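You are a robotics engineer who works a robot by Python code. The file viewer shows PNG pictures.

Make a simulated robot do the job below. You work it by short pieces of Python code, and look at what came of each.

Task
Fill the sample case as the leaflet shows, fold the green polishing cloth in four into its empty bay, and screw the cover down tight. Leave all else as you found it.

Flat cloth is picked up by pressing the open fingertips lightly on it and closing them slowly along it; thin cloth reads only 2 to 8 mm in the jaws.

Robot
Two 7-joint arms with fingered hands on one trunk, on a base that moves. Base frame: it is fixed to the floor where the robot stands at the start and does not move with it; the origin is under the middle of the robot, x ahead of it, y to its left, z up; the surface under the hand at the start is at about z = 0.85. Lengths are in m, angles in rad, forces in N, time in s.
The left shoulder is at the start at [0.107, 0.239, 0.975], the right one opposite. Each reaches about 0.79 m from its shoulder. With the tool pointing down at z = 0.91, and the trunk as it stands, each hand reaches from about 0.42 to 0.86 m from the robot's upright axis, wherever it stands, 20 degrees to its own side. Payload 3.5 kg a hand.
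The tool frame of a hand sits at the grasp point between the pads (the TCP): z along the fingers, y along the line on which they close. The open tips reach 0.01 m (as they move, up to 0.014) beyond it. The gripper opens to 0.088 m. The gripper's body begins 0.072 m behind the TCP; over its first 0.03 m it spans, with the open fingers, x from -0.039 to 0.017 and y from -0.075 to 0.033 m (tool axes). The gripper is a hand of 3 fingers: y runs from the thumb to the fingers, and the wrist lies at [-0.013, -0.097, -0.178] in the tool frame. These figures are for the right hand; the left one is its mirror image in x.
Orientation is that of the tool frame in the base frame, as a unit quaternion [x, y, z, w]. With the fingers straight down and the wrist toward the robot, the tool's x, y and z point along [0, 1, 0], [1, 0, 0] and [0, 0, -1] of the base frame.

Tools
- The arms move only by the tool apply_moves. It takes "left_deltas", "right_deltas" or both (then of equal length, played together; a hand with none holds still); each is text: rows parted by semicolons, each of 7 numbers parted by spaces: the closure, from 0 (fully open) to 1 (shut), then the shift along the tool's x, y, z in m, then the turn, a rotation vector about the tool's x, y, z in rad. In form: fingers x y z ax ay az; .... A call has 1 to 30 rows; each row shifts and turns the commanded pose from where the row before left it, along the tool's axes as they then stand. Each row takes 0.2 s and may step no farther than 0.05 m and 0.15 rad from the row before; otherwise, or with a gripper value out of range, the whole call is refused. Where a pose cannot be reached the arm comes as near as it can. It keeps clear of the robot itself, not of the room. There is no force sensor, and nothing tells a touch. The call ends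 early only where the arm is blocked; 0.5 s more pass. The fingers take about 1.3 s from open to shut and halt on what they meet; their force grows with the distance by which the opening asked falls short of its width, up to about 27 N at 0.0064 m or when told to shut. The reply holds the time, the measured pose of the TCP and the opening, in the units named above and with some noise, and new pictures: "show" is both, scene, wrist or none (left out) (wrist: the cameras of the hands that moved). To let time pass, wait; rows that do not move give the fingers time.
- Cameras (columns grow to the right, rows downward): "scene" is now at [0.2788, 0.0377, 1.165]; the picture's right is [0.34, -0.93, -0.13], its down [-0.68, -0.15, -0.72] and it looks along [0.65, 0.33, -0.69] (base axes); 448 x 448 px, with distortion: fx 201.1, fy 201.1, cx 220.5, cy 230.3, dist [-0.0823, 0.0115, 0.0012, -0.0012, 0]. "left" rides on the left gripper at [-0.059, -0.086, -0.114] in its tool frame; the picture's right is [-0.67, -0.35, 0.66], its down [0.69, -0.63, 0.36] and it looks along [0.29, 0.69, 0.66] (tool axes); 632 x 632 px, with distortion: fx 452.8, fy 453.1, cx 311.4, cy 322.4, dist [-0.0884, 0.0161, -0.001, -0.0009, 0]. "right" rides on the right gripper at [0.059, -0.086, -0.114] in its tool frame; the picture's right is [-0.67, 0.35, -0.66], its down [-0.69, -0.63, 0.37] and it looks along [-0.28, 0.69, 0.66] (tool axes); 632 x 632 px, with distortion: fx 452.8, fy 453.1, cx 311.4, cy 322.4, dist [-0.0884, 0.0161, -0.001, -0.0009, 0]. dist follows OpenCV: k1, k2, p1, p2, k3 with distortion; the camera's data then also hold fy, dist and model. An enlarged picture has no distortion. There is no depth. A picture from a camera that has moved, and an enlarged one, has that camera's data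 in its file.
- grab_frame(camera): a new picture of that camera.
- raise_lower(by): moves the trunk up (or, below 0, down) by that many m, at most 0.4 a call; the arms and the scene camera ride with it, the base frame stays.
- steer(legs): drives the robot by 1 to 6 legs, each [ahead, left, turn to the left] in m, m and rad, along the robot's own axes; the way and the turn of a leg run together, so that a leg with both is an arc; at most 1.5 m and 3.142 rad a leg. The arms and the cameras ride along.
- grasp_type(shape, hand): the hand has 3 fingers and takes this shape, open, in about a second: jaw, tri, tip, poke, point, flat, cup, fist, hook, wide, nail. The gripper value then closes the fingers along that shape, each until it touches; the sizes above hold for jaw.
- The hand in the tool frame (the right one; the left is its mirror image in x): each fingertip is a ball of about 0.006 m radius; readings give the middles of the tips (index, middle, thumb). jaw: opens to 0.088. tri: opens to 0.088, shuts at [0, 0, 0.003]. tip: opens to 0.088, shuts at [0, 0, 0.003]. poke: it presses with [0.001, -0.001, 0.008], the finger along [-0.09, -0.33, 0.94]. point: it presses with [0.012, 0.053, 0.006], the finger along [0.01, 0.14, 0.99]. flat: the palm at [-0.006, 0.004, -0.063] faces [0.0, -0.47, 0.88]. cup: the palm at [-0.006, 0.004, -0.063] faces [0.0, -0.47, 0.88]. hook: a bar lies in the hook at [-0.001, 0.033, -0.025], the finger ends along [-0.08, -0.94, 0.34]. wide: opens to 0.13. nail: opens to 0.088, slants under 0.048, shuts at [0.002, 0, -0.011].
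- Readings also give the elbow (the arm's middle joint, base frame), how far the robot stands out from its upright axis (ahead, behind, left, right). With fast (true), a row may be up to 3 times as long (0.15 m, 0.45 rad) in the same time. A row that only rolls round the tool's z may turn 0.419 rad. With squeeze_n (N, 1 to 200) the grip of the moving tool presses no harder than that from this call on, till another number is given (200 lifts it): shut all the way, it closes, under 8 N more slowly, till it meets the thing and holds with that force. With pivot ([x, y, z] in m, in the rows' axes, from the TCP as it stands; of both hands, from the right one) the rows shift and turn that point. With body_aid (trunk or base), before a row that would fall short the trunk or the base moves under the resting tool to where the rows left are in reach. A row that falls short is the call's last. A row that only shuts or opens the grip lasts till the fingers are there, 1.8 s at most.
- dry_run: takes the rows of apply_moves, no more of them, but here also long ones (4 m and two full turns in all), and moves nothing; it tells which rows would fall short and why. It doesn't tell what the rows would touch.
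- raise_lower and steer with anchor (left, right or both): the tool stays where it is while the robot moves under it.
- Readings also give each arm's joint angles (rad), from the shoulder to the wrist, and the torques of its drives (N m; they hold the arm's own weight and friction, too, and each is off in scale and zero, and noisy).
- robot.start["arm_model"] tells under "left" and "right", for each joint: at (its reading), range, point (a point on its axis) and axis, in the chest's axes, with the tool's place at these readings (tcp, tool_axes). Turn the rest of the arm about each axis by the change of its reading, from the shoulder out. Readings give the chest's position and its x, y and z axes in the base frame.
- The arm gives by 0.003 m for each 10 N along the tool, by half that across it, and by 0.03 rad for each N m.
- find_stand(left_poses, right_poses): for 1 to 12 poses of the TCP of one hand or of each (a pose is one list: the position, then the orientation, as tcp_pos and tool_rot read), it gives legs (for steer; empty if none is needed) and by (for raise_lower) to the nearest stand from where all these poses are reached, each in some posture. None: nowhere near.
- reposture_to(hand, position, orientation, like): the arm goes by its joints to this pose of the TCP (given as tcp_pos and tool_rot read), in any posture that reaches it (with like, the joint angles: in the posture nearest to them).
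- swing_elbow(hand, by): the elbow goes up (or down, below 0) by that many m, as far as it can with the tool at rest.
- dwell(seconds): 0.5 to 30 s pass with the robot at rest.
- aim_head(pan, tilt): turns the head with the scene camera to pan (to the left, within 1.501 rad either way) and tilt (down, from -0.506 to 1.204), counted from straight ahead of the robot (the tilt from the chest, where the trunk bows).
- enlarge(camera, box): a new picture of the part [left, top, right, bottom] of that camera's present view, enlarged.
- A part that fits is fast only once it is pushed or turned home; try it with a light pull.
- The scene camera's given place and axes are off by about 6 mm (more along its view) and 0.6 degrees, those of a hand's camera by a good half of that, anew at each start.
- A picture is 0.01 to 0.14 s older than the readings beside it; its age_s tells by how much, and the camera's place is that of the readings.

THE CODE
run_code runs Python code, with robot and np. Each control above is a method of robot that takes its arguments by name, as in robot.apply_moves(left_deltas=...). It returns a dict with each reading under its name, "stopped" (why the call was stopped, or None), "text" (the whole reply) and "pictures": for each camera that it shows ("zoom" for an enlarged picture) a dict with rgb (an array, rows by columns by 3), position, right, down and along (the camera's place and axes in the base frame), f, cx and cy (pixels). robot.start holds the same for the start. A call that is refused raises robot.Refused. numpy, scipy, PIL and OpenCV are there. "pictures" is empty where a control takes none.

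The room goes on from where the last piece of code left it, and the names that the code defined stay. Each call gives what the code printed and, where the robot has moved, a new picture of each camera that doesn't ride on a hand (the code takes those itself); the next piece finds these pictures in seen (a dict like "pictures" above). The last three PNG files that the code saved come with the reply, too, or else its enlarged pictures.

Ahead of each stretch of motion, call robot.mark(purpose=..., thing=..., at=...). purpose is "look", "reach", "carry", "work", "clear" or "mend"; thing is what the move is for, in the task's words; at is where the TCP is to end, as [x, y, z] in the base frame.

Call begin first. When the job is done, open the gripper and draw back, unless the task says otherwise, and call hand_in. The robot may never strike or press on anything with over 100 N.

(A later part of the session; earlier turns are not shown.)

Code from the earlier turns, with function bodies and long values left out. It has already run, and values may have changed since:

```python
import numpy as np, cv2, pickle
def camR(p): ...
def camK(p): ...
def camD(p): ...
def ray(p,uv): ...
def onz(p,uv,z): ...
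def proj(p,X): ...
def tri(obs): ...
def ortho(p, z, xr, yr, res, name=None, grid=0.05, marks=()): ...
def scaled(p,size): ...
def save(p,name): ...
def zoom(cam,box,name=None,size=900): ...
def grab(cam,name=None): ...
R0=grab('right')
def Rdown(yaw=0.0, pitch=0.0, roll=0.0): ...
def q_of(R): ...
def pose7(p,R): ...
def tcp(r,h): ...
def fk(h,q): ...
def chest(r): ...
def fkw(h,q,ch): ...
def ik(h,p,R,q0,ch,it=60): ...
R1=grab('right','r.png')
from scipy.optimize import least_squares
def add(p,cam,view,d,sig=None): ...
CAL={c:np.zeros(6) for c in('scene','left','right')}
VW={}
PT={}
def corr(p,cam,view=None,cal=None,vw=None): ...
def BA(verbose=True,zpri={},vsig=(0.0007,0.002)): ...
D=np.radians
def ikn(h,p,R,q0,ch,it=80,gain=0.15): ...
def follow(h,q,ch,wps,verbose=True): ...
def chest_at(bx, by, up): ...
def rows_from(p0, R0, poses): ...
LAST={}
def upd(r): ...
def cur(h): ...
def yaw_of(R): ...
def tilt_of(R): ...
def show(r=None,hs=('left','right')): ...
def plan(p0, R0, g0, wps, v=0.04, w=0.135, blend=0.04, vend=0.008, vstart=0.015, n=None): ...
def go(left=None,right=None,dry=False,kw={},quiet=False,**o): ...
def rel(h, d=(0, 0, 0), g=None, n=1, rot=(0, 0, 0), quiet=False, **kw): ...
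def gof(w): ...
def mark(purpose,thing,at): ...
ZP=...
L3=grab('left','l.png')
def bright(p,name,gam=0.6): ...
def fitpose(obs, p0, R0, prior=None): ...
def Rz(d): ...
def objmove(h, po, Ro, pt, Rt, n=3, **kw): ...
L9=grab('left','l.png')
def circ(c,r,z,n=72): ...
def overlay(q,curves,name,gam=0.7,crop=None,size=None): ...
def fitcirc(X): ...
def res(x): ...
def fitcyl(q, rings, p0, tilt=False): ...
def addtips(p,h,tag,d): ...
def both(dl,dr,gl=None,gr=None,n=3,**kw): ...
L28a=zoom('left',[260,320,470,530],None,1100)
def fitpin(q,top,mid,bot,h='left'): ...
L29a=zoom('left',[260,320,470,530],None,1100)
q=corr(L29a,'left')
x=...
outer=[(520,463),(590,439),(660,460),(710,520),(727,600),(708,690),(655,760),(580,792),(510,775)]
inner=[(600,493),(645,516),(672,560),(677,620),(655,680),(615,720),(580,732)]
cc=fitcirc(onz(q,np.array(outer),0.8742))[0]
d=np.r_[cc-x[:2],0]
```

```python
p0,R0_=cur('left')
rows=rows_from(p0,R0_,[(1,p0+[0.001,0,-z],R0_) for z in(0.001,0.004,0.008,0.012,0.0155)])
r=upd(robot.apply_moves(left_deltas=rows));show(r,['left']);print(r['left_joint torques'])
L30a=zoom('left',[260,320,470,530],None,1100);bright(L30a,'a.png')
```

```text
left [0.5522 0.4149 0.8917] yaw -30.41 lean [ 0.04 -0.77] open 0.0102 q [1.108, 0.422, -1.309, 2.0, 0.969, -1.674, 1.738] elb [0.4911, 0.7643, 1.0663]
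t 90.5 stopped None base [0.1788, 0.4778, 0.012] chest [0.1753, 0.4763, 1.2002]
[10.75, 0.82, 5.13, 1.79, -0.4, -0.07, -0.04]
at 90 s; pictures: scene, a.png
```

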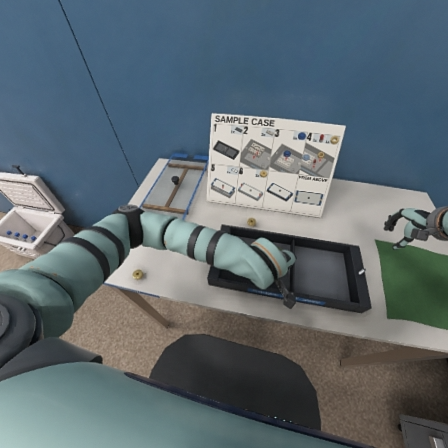

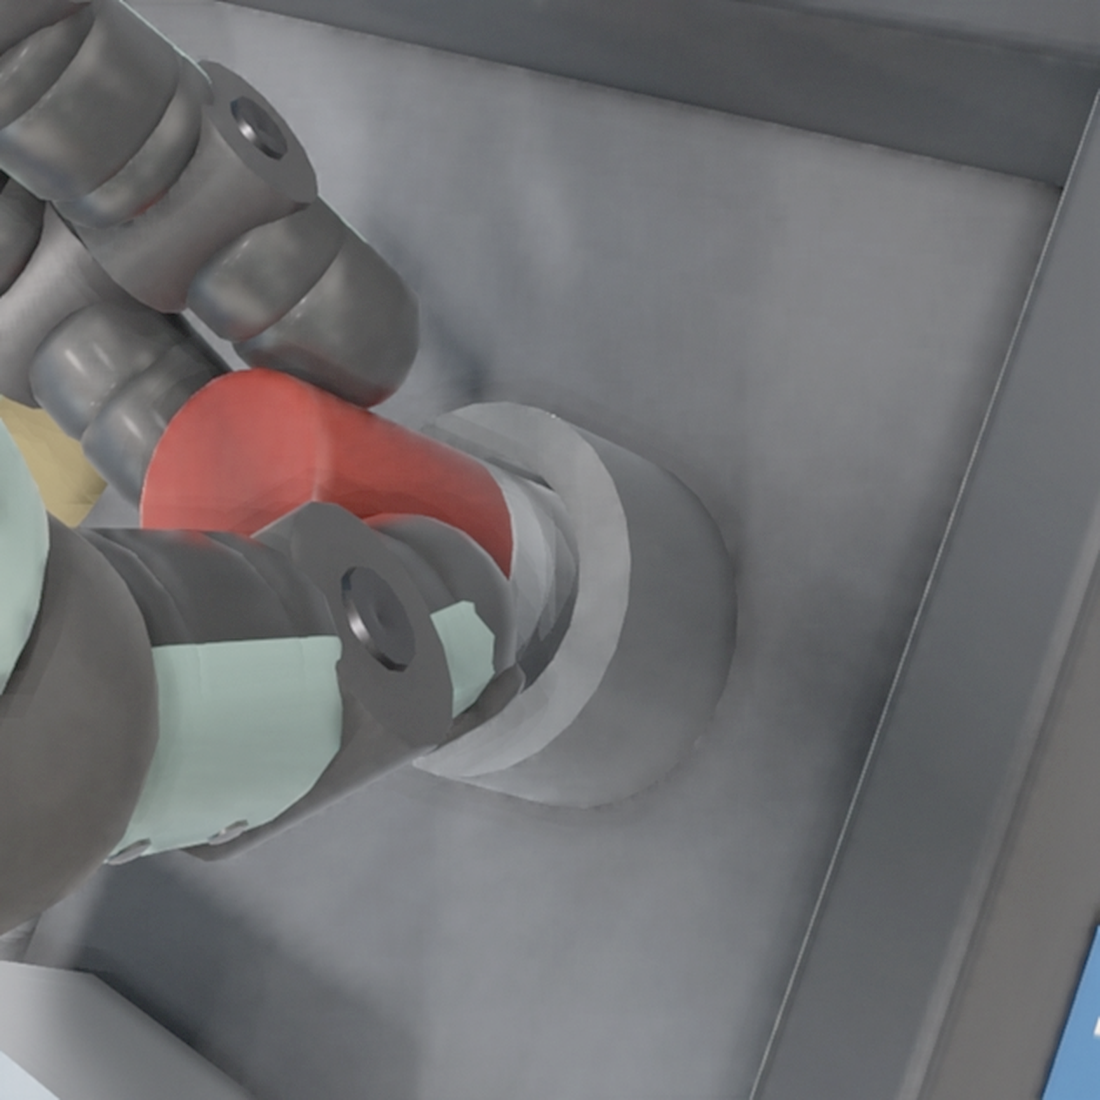

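```python
p0,R0_=cur('left')
mark('clear','red pin',(0.60,0.53,1.01))
rel('left',g=0.68)
go(left=[(0.6,(p0[0],p0[1],0.97),Rdown(D(-32))),(0.5,(0.58,0.56,1.01),Rdown(D(-60)))],blend=0.03)
S31=grab('scene');S31a=zoom('scene',[205,205,305,305],None,1100);bright(S31a,'a.png',0.8)
q=corr(L3,'left','L3');print('wheel',onz(q,(487,122),0.0))
q=corr(S31,'scene');print('leg foot',onz(q,(341,361),0),'left leg foot',onz(q,(167,325),0),'base front',[onz(q,uv,z) for uv in[(230,337),(155,370),(315,390)] for z in(0.3,0.45)],'cab',[onz(q,(402,416),z) for z in(0,0.3,0.6)])
print(LAST['stands out'])
S31b=zoom('scene',[288,288,448,448],None,800);bright(S31b,'b.png',0.7)
```

```text
left [0.5534 0.4141 0.8921] yaw -30.41 lean [ 0.04 -0.77] open 0.0272 q [1.107, 0.422, -1.309, 1.998, 0.967, -1.672, 1.737] elb [0.4942, 0.7632, 1.0641]
t 91.8 stopped None base [0.1788, 0.4778, 0.012] chest [0.1755, 0.4762, 1.2002]
left [0.5782 0.5596 1.0092] yaw -59.62 lean [ 0.03 -0.11] open 0.0435 q [1.084, 1.025, -0.911, 2.213, 1.599, -1.299, 0.695] elb [0.4449, 0.9191, 1.1494]
t 94.7 stopped None base [0.1788, 0.4778, 0.014] chest [0.1765, 0.4762, 1.1998]
wheel [ 0.2675 -0.4909  0.    ]
leg foot [ 0.5216 -0.1586  0.    ] left leg foot [0.4558 0.9424 0.    ] base front [array([0.4521, 0.5196, 0.3   ]), array([0.4306, 0.5164, 0.45  ]), array([0.2187, 0.8214, 0.3   ]), array([0.229 , 0.7769, 0.45  ]), array([0.3288, 0.0997, 0.3   ]), array([0.3241, 0.1538, 0.45  ])] cab [array([ 0.3181, -0.4886,  0.    ]), array([ 0.313 , -0.2775,  0.3   ]), array([ 0.308 , -0.0665,  0.6   ])]
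[0.543, 0.265, 0.507, 0.573]
at 95 s; pictures: scene, a.png, b.png
```

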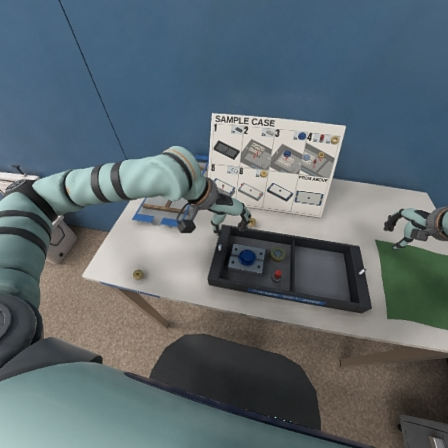

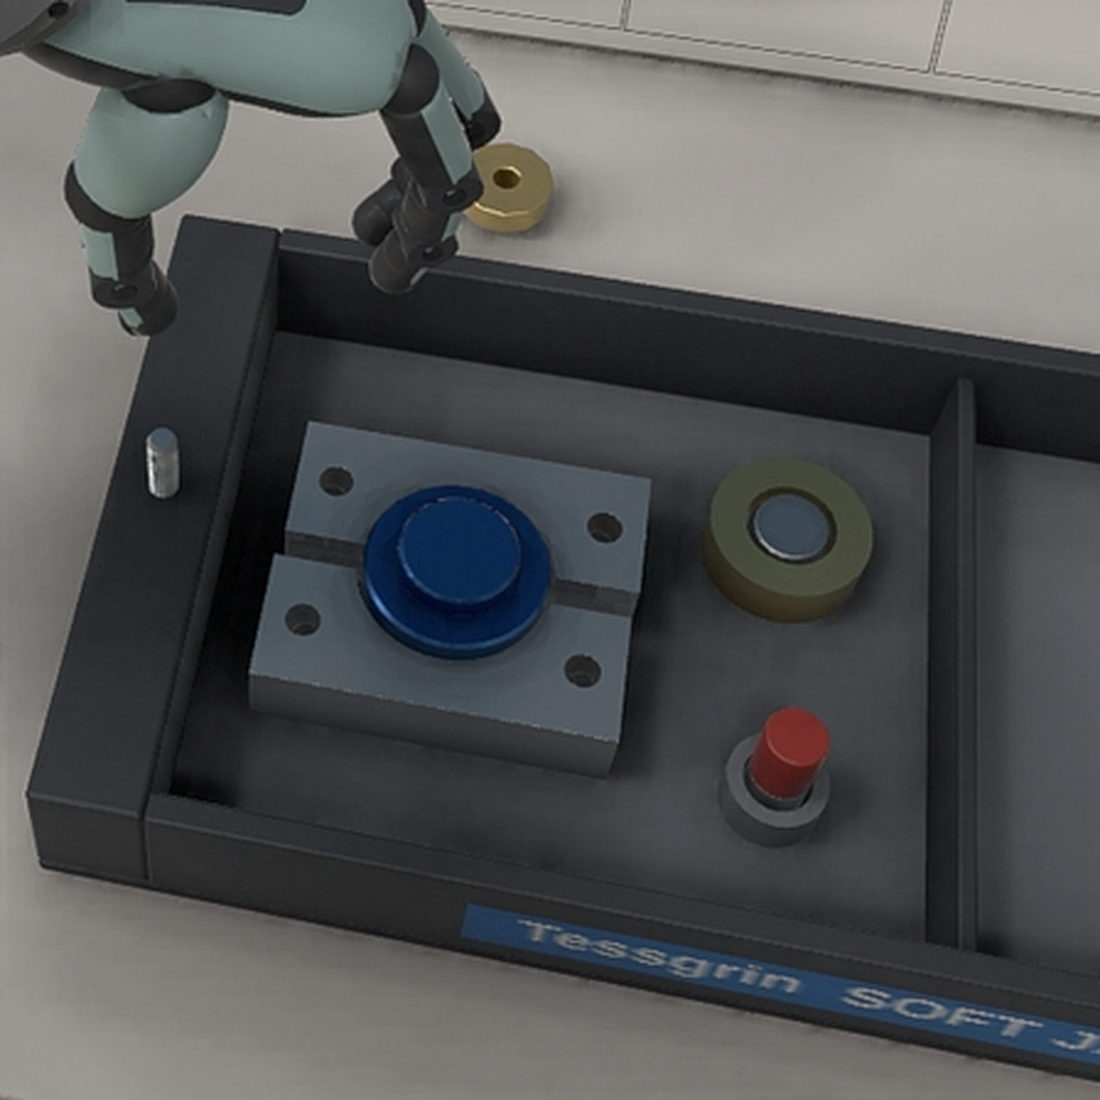

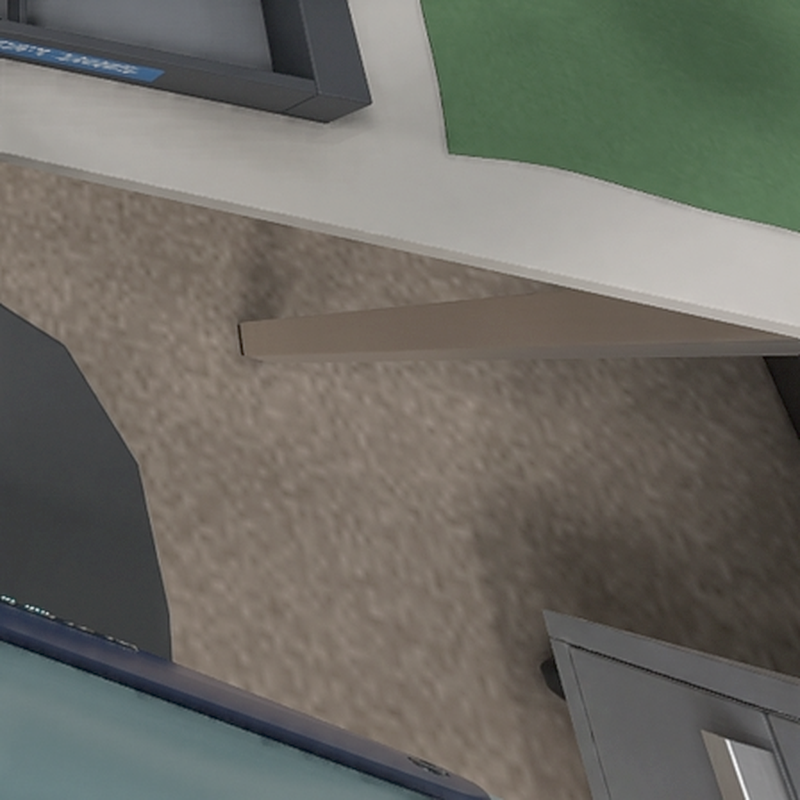

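```python
q=corr(S31a,'scene')
for z in(0.895,0.899,0.903):print(z,onz(q,(797,738),z))
print(PT['sock'],PT['cFL'],PT['clFL'],PT['clNL'])
for bx,by in[(0.17,0.08),(0.12,0.1)]:
    ch=chest_at(bx,by,0.2);print(bx,by)
    follow('left',LAST['left_joint angles'],ch,[('near',(0.525,-0.02,0.863),Rdown(D(-80))),('up',(0.525,-0.02,1.0),Rdown(D(-80))),('lay',(0.525,0.05,0.87),Rdown(D(-80))),('f2',(0.64,0.035,0.863),Rdown(D(-30))),('up',(0.56,0.345,1.06),Rdown(D(-30))),('bay',(0.66,0.345,0.89),Rdown(D(-30)))])
    for q0 in([1.3,1.2,-1.4,1.9,1.5,-0.8,-0.2],):
        follow('right',q0,ch,[('far',(0.755,-0.02,0.863),Rdown(D(70))),('up',(0.755,-0.02,1.0),Rdown(D(70))),('lay',(0.755,0.05,0.87),Rdown(D(70))),('f2',(0.64,-0.065,0.863),Rdown(D(30))),('up',(0.56,0.245,1.06),Rdown(D(30))),('bay',(0.66,0.245,0.89),Rdown(D(30)))])
    follow('right',LAST['right_joint angles'],ch,[('far',(0.755,-0.02,0.863),Rdown(D(40))),('far',(0.755,-0.02,0.863),Rdown(D(60))),('up',(0.755,-0.02,1.0),Rdown(D(60))),('f2',(0.64,-0.065,0.863),Rdown(D(30))),('up',(0.56,0.245,1.06),Rdown(D(30))),('bay',(0.66,0.245,0.89),Rdown(D(30)))])
```

```text
0.895 [0.5534 0.4177 0.895 ]
0.899 [0.5513 0.4184 0.899 ]
0.903 [0.5493 0.419  0.903 ]
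[0.5508 0.418  0.875 ] [0.6711 0.6071 0.9015] [0.7738 0.1039 0.8542] [0.5108 0.1111 0.8524]
0.17 0.08
near     err 0.0000 [ 1.01  0.38 -1.2   1.77  1.25 -1.17  0.41] margin 0.74 elbow [0.47 0.36 1.04]
up       err 0.0000 [ 1.29  0.47 -1.08  1.93  1.56 -1.36  0.64] margin 0.58 elbow [0.51 0.36 1.13]
lay      err 0.0000 [ 0.94  0.6  -1.16  1.95  1.31 -1.15  0.35] margin 0.57 elbow [0.45 0.43 1.05]
f2       err 0.0000 [ 0.94  0.37 -1.05  1.66  0.89 -1.45  1.23] margin 0.77 elbow [0.46 0.36 1.02]
up       err 0.0000 [ 0.55  1.62 -0.33  2.33  1.76 -1.18  0.78] margin 0.18 elbow [0.28 0.61 1.23]
bay      err 0.0000 [ 0.56  1.09 -0.6   1.85  1.33 -1.1   0.49] margin 0.67 elbow [0.34 0.56 1.08]
far      err 0.0000 [ 1.18  0.63 -1.17  1.04  2.04 -1.   -0.54] margin 0.82 elbow [ 0.49 -0.26  1.11]
up       err 0.0000 [ 1.3   0.74 -0.98  1.24  2.05 -1.3  -0.22] margin 0.81 elbow [ 0.5  -0.28  1.16]
lay      err 0.0000 [ 1.14  0.42 -0.93  0.97  1.77 -1.14 -0.38] margin 0.82 elbow [ 0.5  -0.2   1.08]
f2       err 0.0000 [ 0.77  0.92 -0.96  1.93  1.02 -1.16  0.97] margin 0.58 elbow [ 0.4  -0.36  1.06]
up       err 0.0000 [ 1.56  0.18 -1.09  1.71  1.47 -1.91  1.83] margin 0.58 elbow [ 0.52 -0.09  1.18]
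bay      err 0.0000 [ 1.34  0.09 -1.29  1.21  1.04 -1.27  1.36] margin 0.49 elbow [ 0.5  -0.09  1.1 ]
far      err 0.0000 [ 1.58  0.7  -1.95  1.32 -1.72  0.34 -2.81] margin 0.19 elbow [ 0.51 -0.25  1.21]
far      err 0.2886 [ 1.27  0.66 -1.35  1.07 -1.54  0.81 -2.98] margin 0.02 elbow [ 0.5  -0.26  1.13]
up       err 0.2472 [ 1.49  0.83 -1.34  1.28 -1.57  1.   -2.98] margin 0.02 elbow [ 0.5  -0.28  1.21]
f2       err 0.0000 [ 1.35  1.04 -1.72  1.94 -2.72  0.77 -2.13] margin 0.14 elbow [ 0.46 -0.35  1.19]
up       err 0.0000 [ 2.07  0.31 -1.59  1.72 -2.25  1.25 -1.98] margin 0.61 elbow [ 0.5  -0.09  1.33]
bay      err 0.0000 [ 1.78  0.08 -1.89  1.21 -2.26  0.82 -1.97] margin 0.48 elbow [ 0.51 -0.05  1.21]
0.12 0.1
near     err 0.0000 [ 1.08  0.3  -1.16  1.53  1.36 -1.11  0.23] margin 0.70 elbow [0.43 0.35 1.05]
up       err 0.0000 [ 1.33  0.4  -1.07  1.69  1.63 -1.31  0.45] margin 0.80 elbow [0.47 0.36 1.13]
lay      err 0.0000 [ 1.01  0.51 -1.13  1.72  1.42 -1.13  0.19] margin 0.79 elbow [0.42 0.42 1.05]
f2       err 0.0000 [ 1.06  0.29 -1.05  1.39  0.92 -1.3   1.1 ] margin 0.69 elbow [0.43 0.35 1.05]
up       err 0.0000 [ 0.83  1.43 -0.56  2.18  1.73 -1.32  0.82] margin 0.33 elbow [0.29 0.61 1.2 ]
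bay      err 0.0000 [ 0.74  0.99 -0.72  1.65  1.36 -1.09  0.45] margin 0.86 elbow [0.34 0.56 1.08]
far      err 0.0000 [ 1.26  0.4  -1.01  0.47  2.17 -1.21 -0.85] margin 0.43 elbow [ 0.46 -0.16  1.11]
up       err 0.0000 [ 1.33  0.56 -0.78  0.83  2.03 -1.49 -0.41] margin 0.80 elbow [ 0.46 -0.21  1.15]
lay      err 0.0000 [ 1.32  0.18 -0.65  0.28  1.8  -1.24 -0.81] margin 0.25 elbow [ 0.46 -0.1   1.12]
f2       err 0.0000 [ 0.73  0.82 -0.78  1.72  1.13 -1.18  0.7 ] margin 0.79 elbow [ 0.35 -0.32  1.04]
up       err 0.0000 [ 1.47  0.21 -0.99  1.62  1.4  -1.88  1.62] margin 0.61 elbow [ 0.47 -0.09  1.16]
bay      err 0.0000 [ 1.32  0.08 -1.19  1.03  1.05 -1.17  1.12] margin 0.48 elbow [ 0.45 -0.07  1.1 ]
far      err 0.1416 [ 1.38  0.63 -1.58  0.98 -1.54  0.61 -2.98] margin 0.02 elbow [ 0.46 -0.22  1.15]
far      err 0.5016 [ 1.35  0.28 -1.1   0.12 -1.45  1.17 -2.98] margin 0.02 elbow [ 0.47 -0.12  1.13]
up       err 0.3710 [ 1.47  0.63 -1.19  0.77 -1.57  1.22 -2.98] margin 0.02 elbow [ 0.47 -0.21  1.19]
f2       err 0.0000 [ 1.42  1.01 -1.78  1.74 -2.48  0.59 -2.25] margin 0.38 elbow [ 0.42 -0.32  1.2 ]
up       err 0.0000 [ 2.05  0.37 -1.64  1.63 -2.16  1.13 -2.08] margin 0.70 elbow [ 0.45 -0.09  1.33]
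bay      err 0.0000 [ 1.72  0.09 -1.87  1.03 -2.1   0.74 -2.2 ] margin 0.49 elbow [ 0.46 -0.04  1.2 ]
at 95 s; pictures: none, as the robot has not moved
```

```python
def hray(p,uv):
    d=ray(p,uv);return np.array(p['position'][:2]),d[:2]/np.linalg.norm(d[:2])
Ls=[hray(R1,(560,567)),hray(R1,(620,565)),hray(L3,(10,48)),hray(L3,(120,128)),hray(L9,(10,52)),hray(L9,(80,100))]
for o,d in Ls:print(o,d,'at x=1.1:',o+d*(1.1-o[0])/d[0])
R31=grab('right');bright(R31,'a.png');L31=grab('left');bright(L31,'b.png')
```

```text
[0.4363 0.5607] [ 0.4591 -0.8884] at x=1.1: [ 1.1    -0.7237]
[0.4363 0.5607] [ 0.4579 -0.889 ] at x=1.1: [ 1.1    -0.7277]
[0.4688 0.7627] [ 0.4052 -0.9142] at x=1.1: [ 1.1    -0.6614]
[0.4688 0.7627] [ 0.4117 -0.9113] at x=1.1: [ 1.1    -0.6343]
[0.4424 0.9863] [ 0.4271 -0.9042] at x=1.1: [ 1.1    -0.4058]
[0.4424 0.9863] [ 0.4284 -0.9036] at x=1.1: [ 1.1    -0.4009]
at 95 s; pictures: a.png, b.png
```

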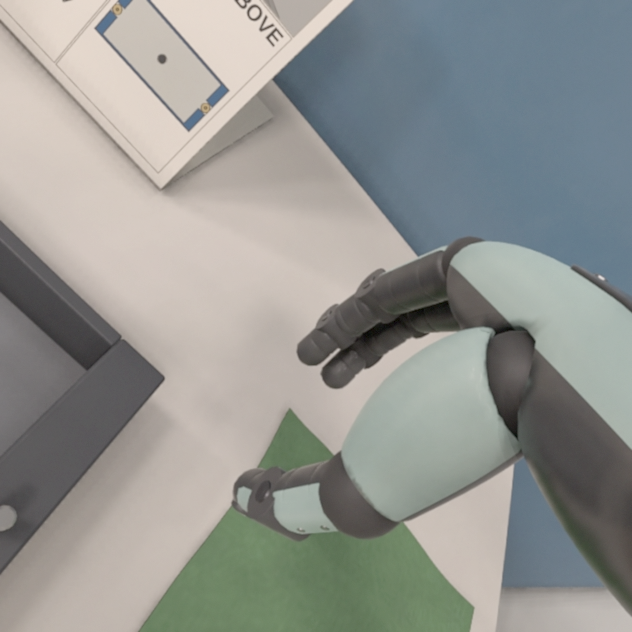

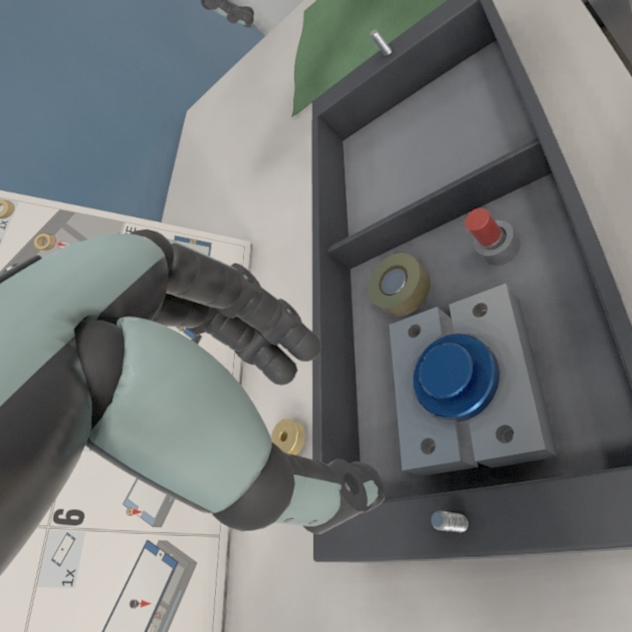

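```python
Ls=[hray(R1,(560,567)),hray(L3,(120,128)),hray(R31,(540,587))]
A_=sum(np.eye(2)-np.outer(d,d) for o,d in Ls);b_=sum((np.eye(2)-np.outer(d,d))@o for o,d in Ls);print('wall corner',np.linalg.solve(A_,b_))
ch=chest_at(0.17,0.09,0.2);qn=np.array(LAST['right_joint angles'])
for tgt,yw in(((0.72,-0.08,0.99),70),):
  for q0 in([1.3,1.0,-1.3,1.4,2.0,-0.9,-0.4],):
    q,e=ik('right',np.array(tgt),Rdown(D(yw)),q0,ch);print(np.round(q,2),e)
    for t in np.linspace(0,1,9):
        p,R,P,_=fkw('right',qn+(q-qn)*t,ch);print('  ',np.round(p,3),np.round(R[:,2],2),np.round(P[3],2),'cam',np.round(p+R@[0.059,-0.086,-0.114],2))
```

```text
wall corner [ 1.2986 -1.0845]
[ 1.35  1.04 -1.26  1.46  2.25 -1.07 -0.39] 5.022919722808463e-05
   [ 0.652 -0.231  0.999] [-0.01  0.   -1.  ] [ 0.35 -0.41  1.3 ] cam [ 0.56 -0.18  1.11]
   [ 0.658 -0.146  1.02 ] [-0.1   0.57 -0.82] [ 0.37 -0.4   1.3 ] cam [ 0.6  -0.15  1.16]
   [ 0.692 -0.086  1.075] [ 0.03  0.93 -0.36] [ 0.39 -0.39  1.29] cam [ 0.65 -0.16  1.21]
   [ 0.75  -0.073  1.133] [0.37 0.92 0.12] [ 0.4  -0.38  1.28] cam [ 0.7  -0.19  1.22]
   [ 0.809 -0.103  1.156] [0.75 0.56 0.36] [ 0.42 -0.37  1.27] cam [ 0.73 -0.23  1.2 ]
   [ 0.844 -0.146  1.129] [0.98 0.05 0.19] [ 0.43 -0.36  1.25] cam [ 0.73 -0.25  1.15]
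   [ 0.838 -0.166  1.065] [ 0.91 -0.29 -0.29] [ 0.44 -0.36  1.24] cam [ 0.7  -0.23  1.1 ]
   [ 0.79  -0.141  1.005] [ 0.54 -0.3  -0.79] [ 0.45 -0.35  1.22] cam [ 0.66 -0.19  1.08]
   [ 0.72 -0.08  0.99] [ 0. -0. -1.] [ 0.46 -0.33  1.2 ] cam [ 0.64 -0.14  1.1 ]
at 95 s; pictures: none, as the robot has not moved
```

```python
mark('reach','green polishing cloth',(0.74,-0.04,0.96))
r=upd(robot.steer(legs=[[-0.012,-0.39,-0.012]]));show()
r=upd(robot.aim_head(pan=0.0,tilt=0.9))
S32=grab('scene')
S32a=zoom('scene',[130,150,350,370],'a.png',1100)
```

```text
left [0.5684 0.1695 1.0086] yaw -60.34 lean [-0.03  0.11] open 0.0433 q [1.087, 1.021, -0.915, 2.21, 1.599, -1.304, 0.696] elb [0.442, 0.5306, 1.148]
right [ 0.6516 -0.2304  0.9973] yaw 4.21 lean [-0.58  0.22] open 0.0445 q [1.787, 1.56, -1.969, 2.063, -2.278, 0.785, -2.251] elb [0.3452, -0.403, 1.3057]
t 97.6 stopped None base [0.1646, 0.0937, -0.002] chest [0.1651, 0.0926, 1.2001]
at 99 s; pictures: scene, a.png
```

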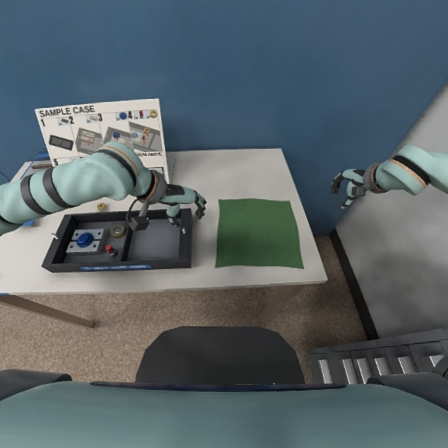

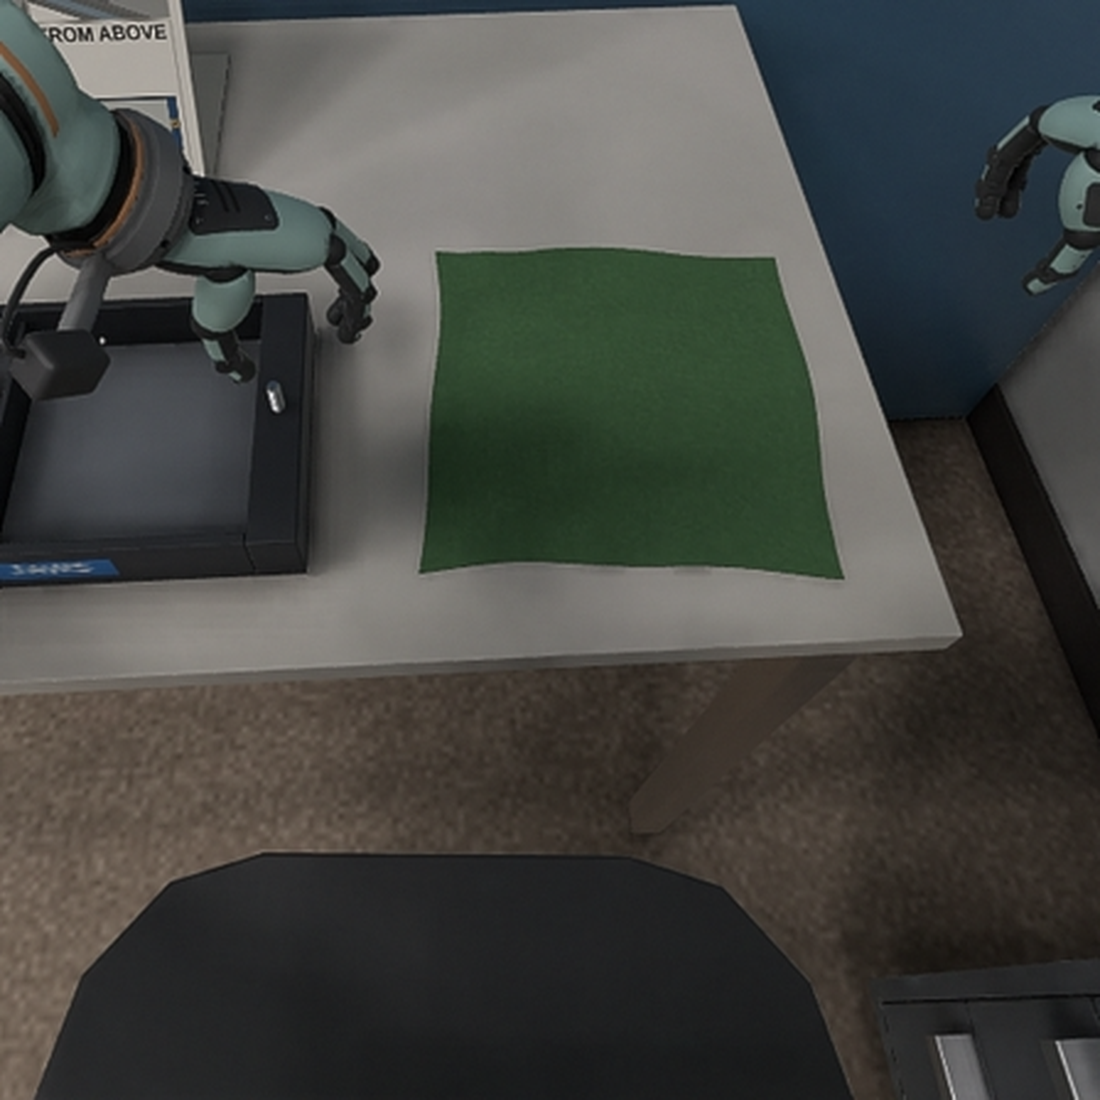

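```python
add(S32a,'scene','S32',dict(clFL=(436,252),clFR=(775,259),clNL=(419,573),clNR=(845,579),studR=(271,388),cFR=(308,294),cNR=(298,541)),2)
add(R0,'right','R0',dict(clNR=(374,577)),1.0)
BA(zpri=ZP,vsig=(0.001,0.002),verbose=False);print(VW['S32'],CAL)
q=corr(S32a,'scene','S32')
for n in('clFL','clFR','clNL','clNR','studR','cFR','cNR','bayFR','divF','cFL','cNL'):print(n,PT[n])
for n,uv in dict(FL=(436,252),FR=(775,259),NL=(419,573),NR=(845,579),Fm=(606,248),Nm=(630,566),Lm=(431,405),Rm=(816,405)).items():print(n,onz(q,uv,0.855))
print('table corner',onz(q,(962,633),0.853),onz(q,(736,6),0.853))
print('bay top corners',[onz(q,uv,0.9012) for uv in[(262,302),(245,534)]])
ortho(q,0.855,(0.42,0.85),(-0.25,0.42),0.0006,'a.png')
S32b=zoom('scene',[215,245,255,285],None,900);bright(S32b,'b.png')
```

```text
[-0.0003  0.0001 -0.0003 -0.0002 -0.0005 -0.0001] {'scene': array([ 0.0025, -0.003 , -0.003 ,  0.0038, -0.0092, -0.0051]), 'left': array([ 0.001 , -0.0009,  0.002 ,  0.0018,  0.0032,  0.0006]), 'right': array([ 0.0024, -0.0014,  0.0009,  0.0007, -0.0047, -0.0016])}
clFL [0.7737 0.1038 0.8543]
clFR [ 0.7692 -0.1555  0.8529]
clNL [0.5108 0.1112 0.8529]
clNR [ 0.5074 -0.1484  0.8546]
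studR [0.6001 0.2001 0.9264]
cFR [0.6936 0.1899 0.9015]
cNR [0.5101 0.1804 0.9013]
bayFR [0.6846 0.2194 0.8616]
divF [0.6756 0.3847 0.8614]
cFL [0.6711 0.6071 0.9013]
cNL [0.4878 0.5976 0.9013]
FL [0.7736 0.1039 0.855 ]
FR [ 0.7664 -0.1544  0.855 ]
NL [0.5106 0.1115 0.855 ]
NR [ 0.5073 -0.1483  0.855 ]
Fm [ 0.7777 -0.0268  0.855 ]
Nm [ 0.5155 -0.0182  0.855 ]
Lm [0.6335 0.1058 0.855 ]
Rm [ 0.6338 -0.1574  0.855 ]
table corner [ 0.4744 -0.2104  0.853 ] [ 1.0881 -0.1784  0.853 ]
bay top corners [array([0.6865, 0.2201, 0.9012]), array([0.5149, 0.2104, 0.9012])]
at 99 s; pictures: a.png, b.png
```

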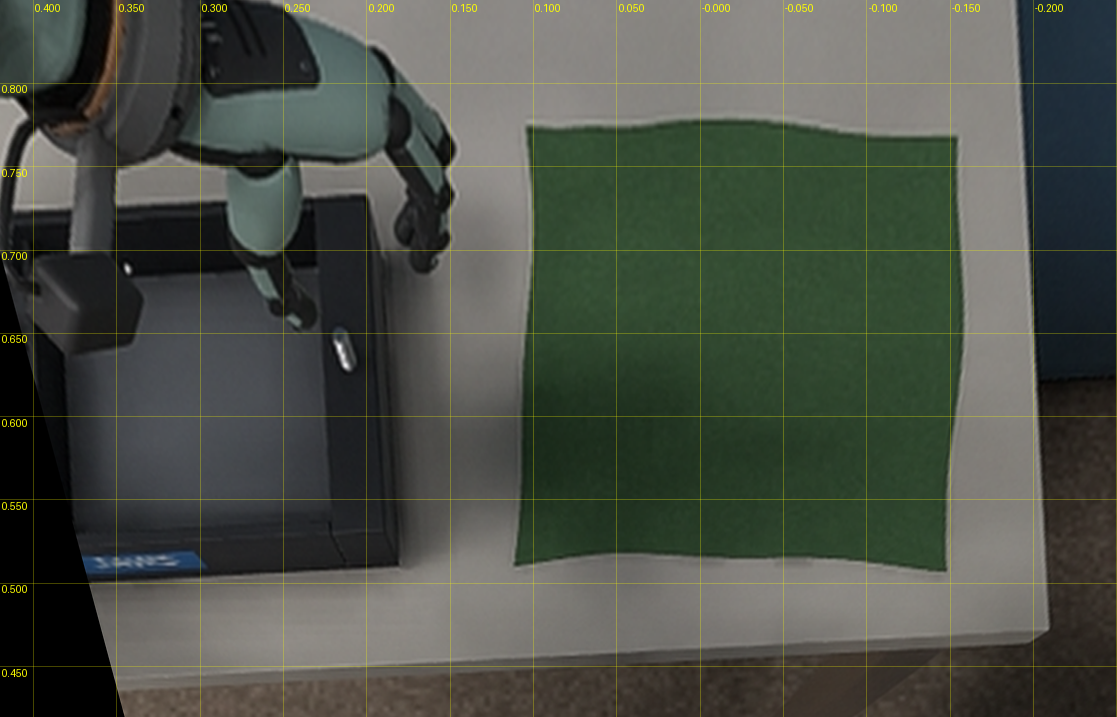

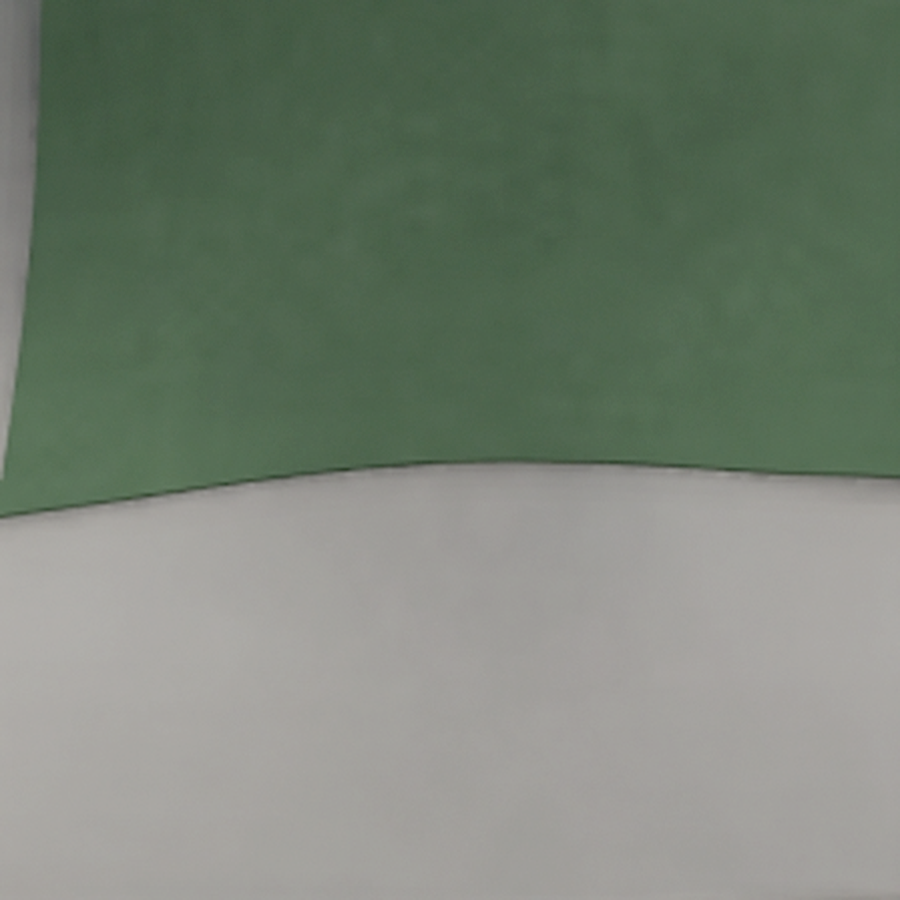

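```python
PN=np.array([0.5335,-0.019]);PF=np.array([0.7597,-0.025])
ch=chest(LAST);qn=np.array(LAST['right_joint angles'])
tgt=np.array([PF[0],PF[1],0.965])
q,e=ik('right',tgt,Rdown(D(85)),[1.25,0.9,-1.15,1.3,2.1,-1.1,-0.5],ch);print(np.round(q,2),e)
print([np.round(fkw('right',qn+(q-qn)*t,ch)[0],2) for t in np.linspace(0,1,9)])
mark('reach','green polishing cloth',(PF[0],PF[1],0.863))
r=upd(robot.reposture_to(hand='right',position=[float(v) for v in tgt],orientation=[float(v) for v in q_of(Rdown(D(85)))],like=[float(v) for v in q]));show()
go(left=[(0.6,(PN[0],PN[1]+0.02,0.96),Rdown(D(-85))),(0.6,(PN[0],PN[1],0.875),Rdown(D(-88)))],right=[(0.6,(PF[0],PF[1],0.875),Rdown(D(88)))],dry=True)
```

```text
[ 1.35  0.68 -1.12  0.97  2.36 -1.38 -0.69] 9.975263671325459e-06
[array([ 0.65, -0.23,  1.  ]), array([ 0.68, -0.14,  1.03]), array([ 0.73, -0.07,  1.09]), array([ 0.81, -0.06,  1.16]), array([ 0.87, -0.1 ,  1.19]), array([ 0.91, -0.15,  1.15]), array([ 0.9 , -0.16,  1.06]), array([ 0.84, -0.11,  0.98]), array([ 0.76, -0.02,  0.97])]
left [0.5694 0.1721 1.0084] yaw -60.34 lean [0. 0.] open 0.0433 q [1.087, 1.023, -0.915, 2.213, 1.599, -1.304, 0.7] elb [0.4373, 0.5314, 1.1484]
right [ 0.7603 -0.0256  0.9636] yaw 84.96 lean [-0.12 -0.11] open 0.0435 q [1.332, 0.689, -1.087, 1.002, 2.33, -1.398, -0.66] elb [0.5011, -0.244, 1.1616]
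t 103.9 stopped None base [0.1646, 0.0938, -0.002] chest [0.1661, 0.0958, 1.1992]
10 rows
every row is in reach
left fingertips at the last pose, as now bent (base frame): [[0.529, -0.048, 0.872], [0.543, -0.048, 0.872], [0.532, 0.008, 0.872]]
right fingertips at the last pose, as now bent (base frame): [[0.755, 0.003, 0.873], [0.769, 0.004, 0.872], [0.758, -0.053, 0.873]]
at 104 s; pictures: scene
```

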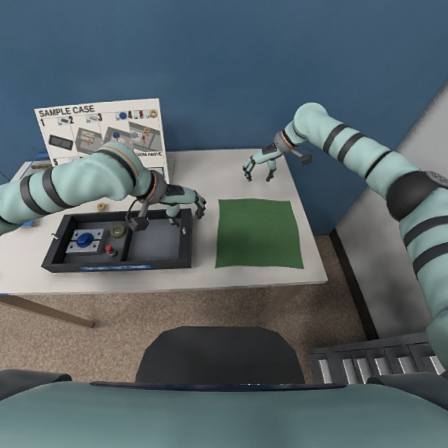

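```python
mark('reach','green polishing cloth',(PN[0],PN[1],0.863))
go(left=[(0.6,(PN[0],PN[1]+0.02,0.96),Rdown(D(-85))),(0.6,(PN[0],PN[1],0.874),Rdown(D(-90)))],right=[(0.6,(PF[0]-0.002,PF[1],0.874),Rdown(D(88)))])
print(LAST['left_joint torques'],LAST['right_joint torques'])
L33=grab('left','a.png');R33=grab('right','b.png')
S33a=zoom('scene',[195,165,325,295],'c.png',1000)
```

```text
left [ 0.5333 -0.02    0.8745] yaw -90.23 lean [ 0.23 -0.12] open 0.035 q [1.072, 0.349, -1.176, 1.682, 1.44, -1.168, 0.162] elb [0.4805, 0.3574, 1.0544]
right [ 0.758  -0.0237  0.8761] yaw 88.05 lean [0.12 0.34] open 0.0351 q [1.213, 0.546, -1.052, 0.803, 2.269, -1.356, -0.897] elb [0.4985, -0.2196, 1.1114]
t 106.3 stopped None base [0.1646, 0.0938, -0.002] chest [0.1676, 0.0937, 1.1989]
[11.97, 0.11, 4.99, 2.36, 0.08, 0.32, 0.01] [16.61, 5.35, 4.05, 1.85, 0.22, 0.28, 0.11]
at 106 s; pictures: scene, a.png, b.png, c.png
```

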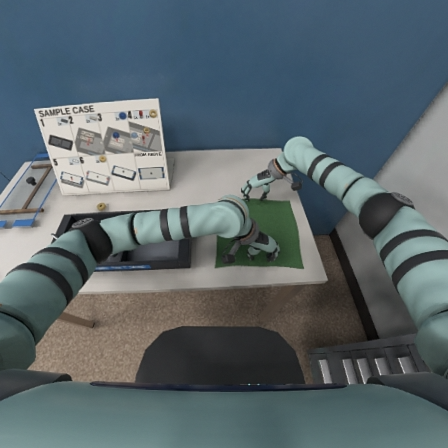

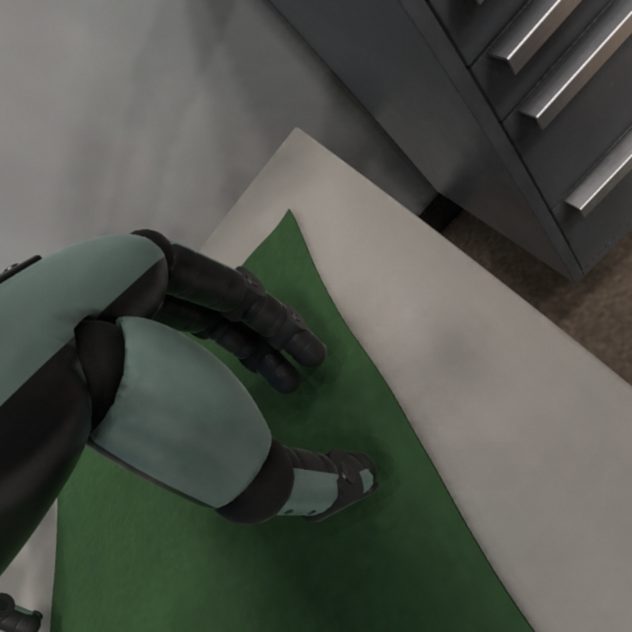

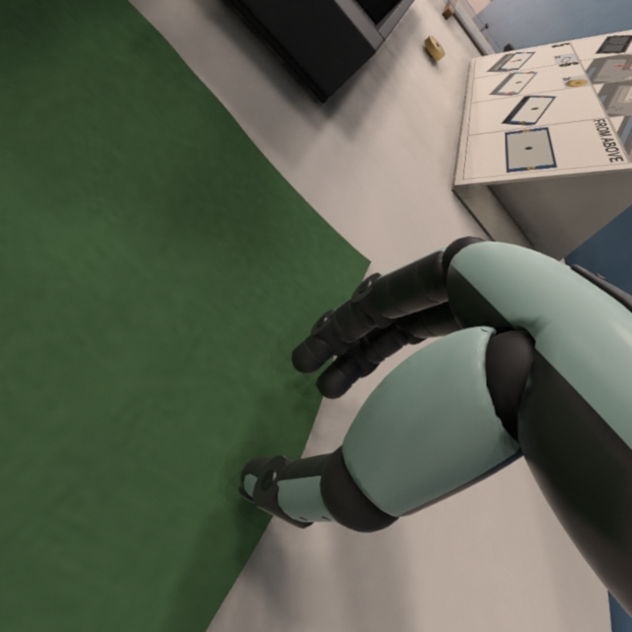

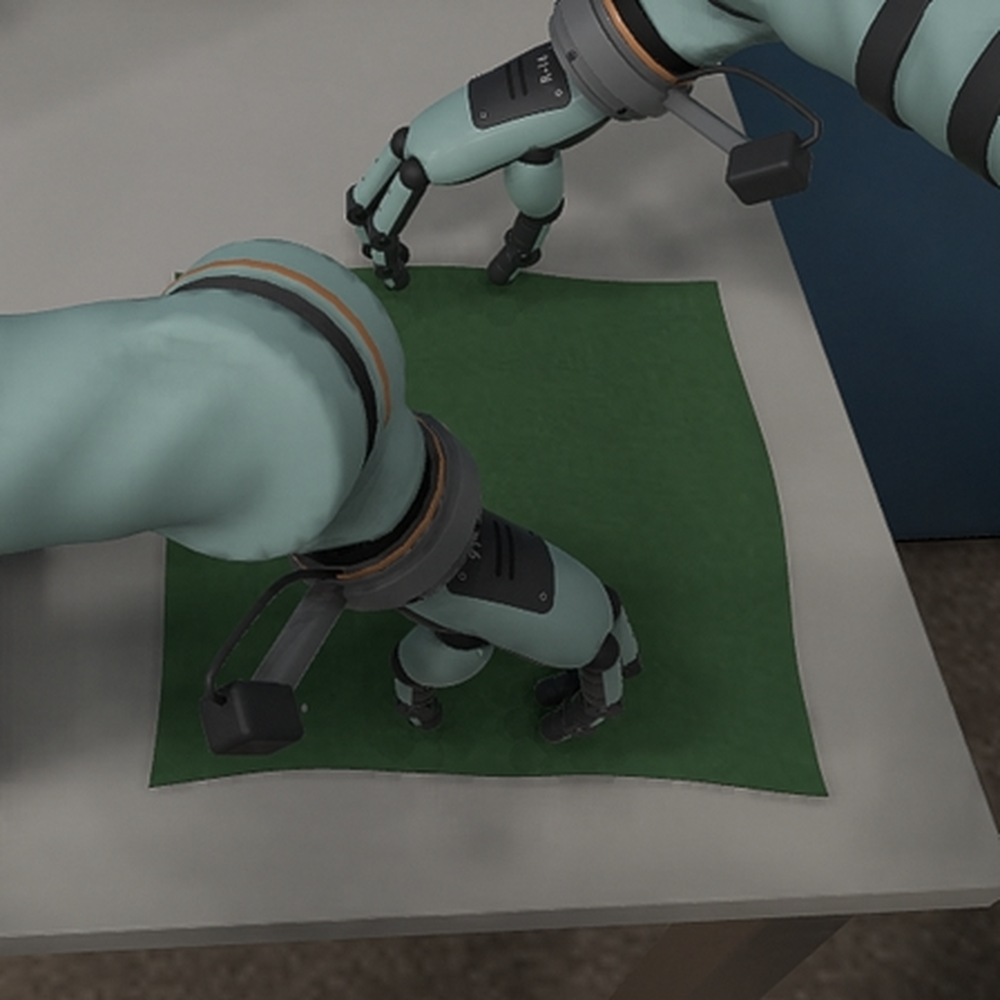

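```python
def force(h,t0,t1=None):
    t1=LAST[h+'_joint torques'] if t1 is None else t1
    pp,RR,P,A_=fkw(h,LAST[h+'_joint angles'],chest(LAST));J=np.cross(A_,pp-P)
    w=np.array([1,1,1,1.5,6,6,6.])
    return np.linalg.lstsq(J*w[:,None],-(np.array(t1)-t0)*w,rcond=None)[0]
T0={h:np.array(LAST[h+'_joint torques']) for h in('left','right')}
pl,_=cur('left');pr_,_=cur('right')
both((0,0.0005,0.862-pl[2]),(0,-0.001,0.862-pr_[2]),n=3)
for h in T0:print(h,force(h,T0[h]),LAST[h+'_fingertips'])
L34=zoom('left',[240,300,440,500],None,900);bright(L34,'a.png');R34=zoom('right',[190,300,390,500],None,900);bright(R34,'b.png')
```

```text
left [ 0.5335 -0.0202  0.8611] yaw -90.11 lean [ 0.11 -0.  ] open 0.035 q [1.052, 0.339, -1.185, 1.649, 1.424, -1.147, 0.131] elb [0.4742, 0.3575, 1.0461]
right [ 0.7578 -0.0246  0.8621] yaw 88.05 lean [0.12 0.34] open 0.0352 q [1.199, 0.517, -1.044, 0.75, 2.262, -1.349, -0.939] elb [0.4976, -0.2122, 1.1071]
t 107.2 stopped None base [0.1646, 0.0938, -0.002] chest [0.1676, 0.0936, 1.1989]
left [ 0.1638 -0.2008 -0.1668] [[-0.005, 0.0238, 0.0029], [0.0086, 0.023, 0.003], [-0.0001, -0.025, 0.0024]]
right [ 0.1611 -0.1767  1.4429] [[0.0049, 0.0243, 0.0044], [-0.0089, 0.0231, 0.0034], [0.0002, -0.0245, 0.0027]]
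at 107 s; pictures: scene, a.png, b.png
```

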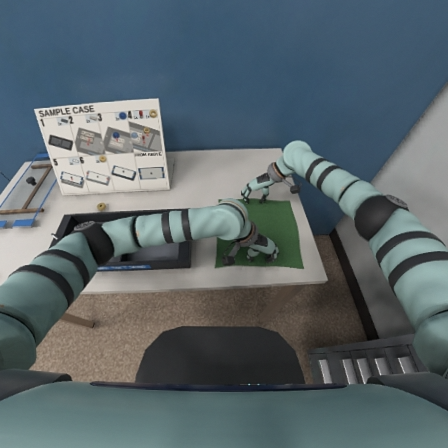

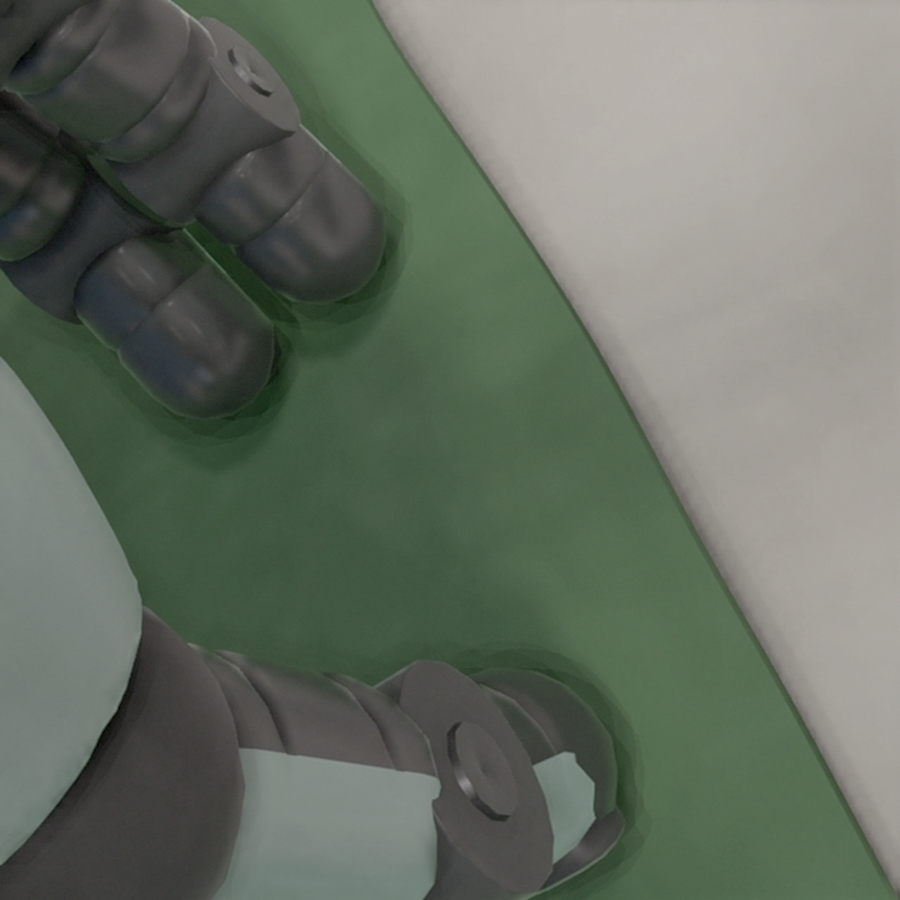

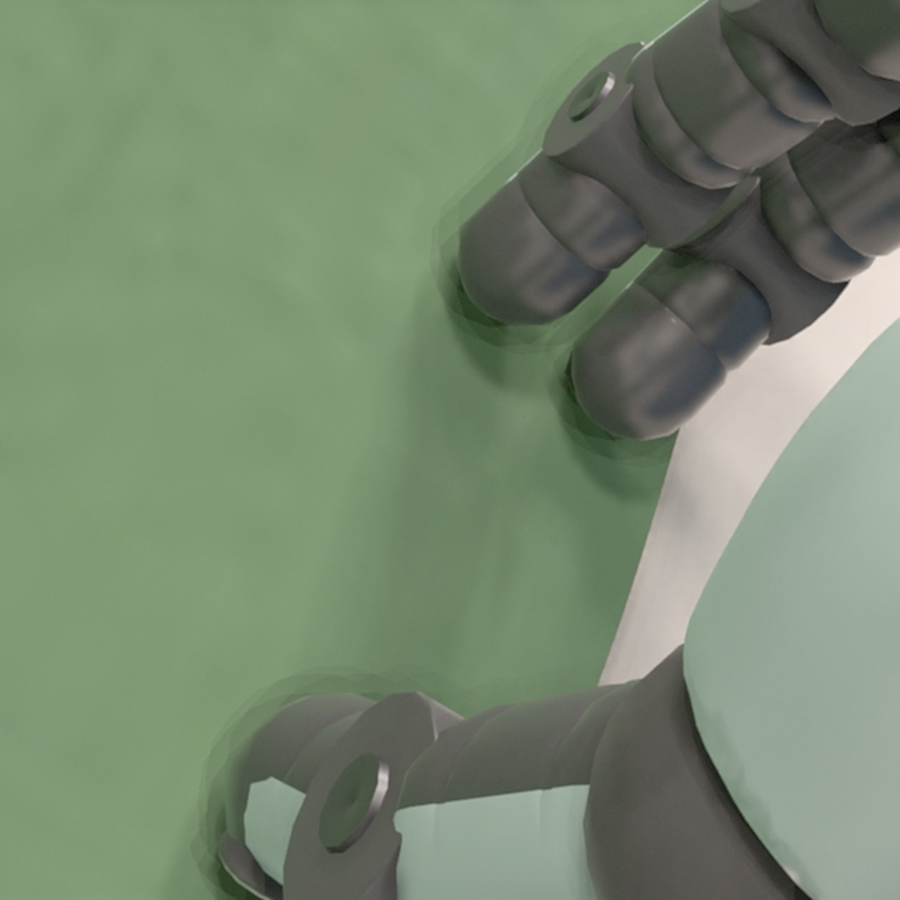

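```python
both((0,0,-0.002),(0,0,-0.002),n=1)
for h in T0:print(h,force(h,T0[h]),LAST[h+'_fingertips'])
L34=zoom('left',[240,300,440,500],None,900);bright(L34,'a.png');R34=zoom('right',[190,300,390,500],None,900);bright(R34,'b.png')
```

```text
left [ 0.5331 -0.0193  0.8599] yaw -90.11 lean [ 0.23 -0.  ] open 0.035 q [1.049, 0.339, -1.187, 1.651, 1.419, -1.143, 0.129] elb [0.4763, 0.3587, 1.0457]
right [ 0.7576 -0.0249  0.8616] yaw 88.17 lean [0.35 0.22] open 0.035 q [1.197, 0.513, -1.042, 0.742, 2.262, -1.351, -0.946] elb [0.4967, -0.2107, 1.1022]
t 107.9 stopped None base [0.1646, 0.0938, -0.002] chest [0.166, 0.093, 1.1996]
left [ 1.0948 -0.3745  2.8614] [[-0.005, 0.0238, 0.0029], [0.0086, 0.023, 0.003], [0.0, -0.0238, 0.0037]]
right [1.3362 0.0348 4.6738] [[0.0043, 0.0247, 0.0025], [-0.0089, 0.0231, 0.0034], [0.0002, -0.0245, 0.0027]]
at 108 s; pictures: scene, a.png, b.png
```

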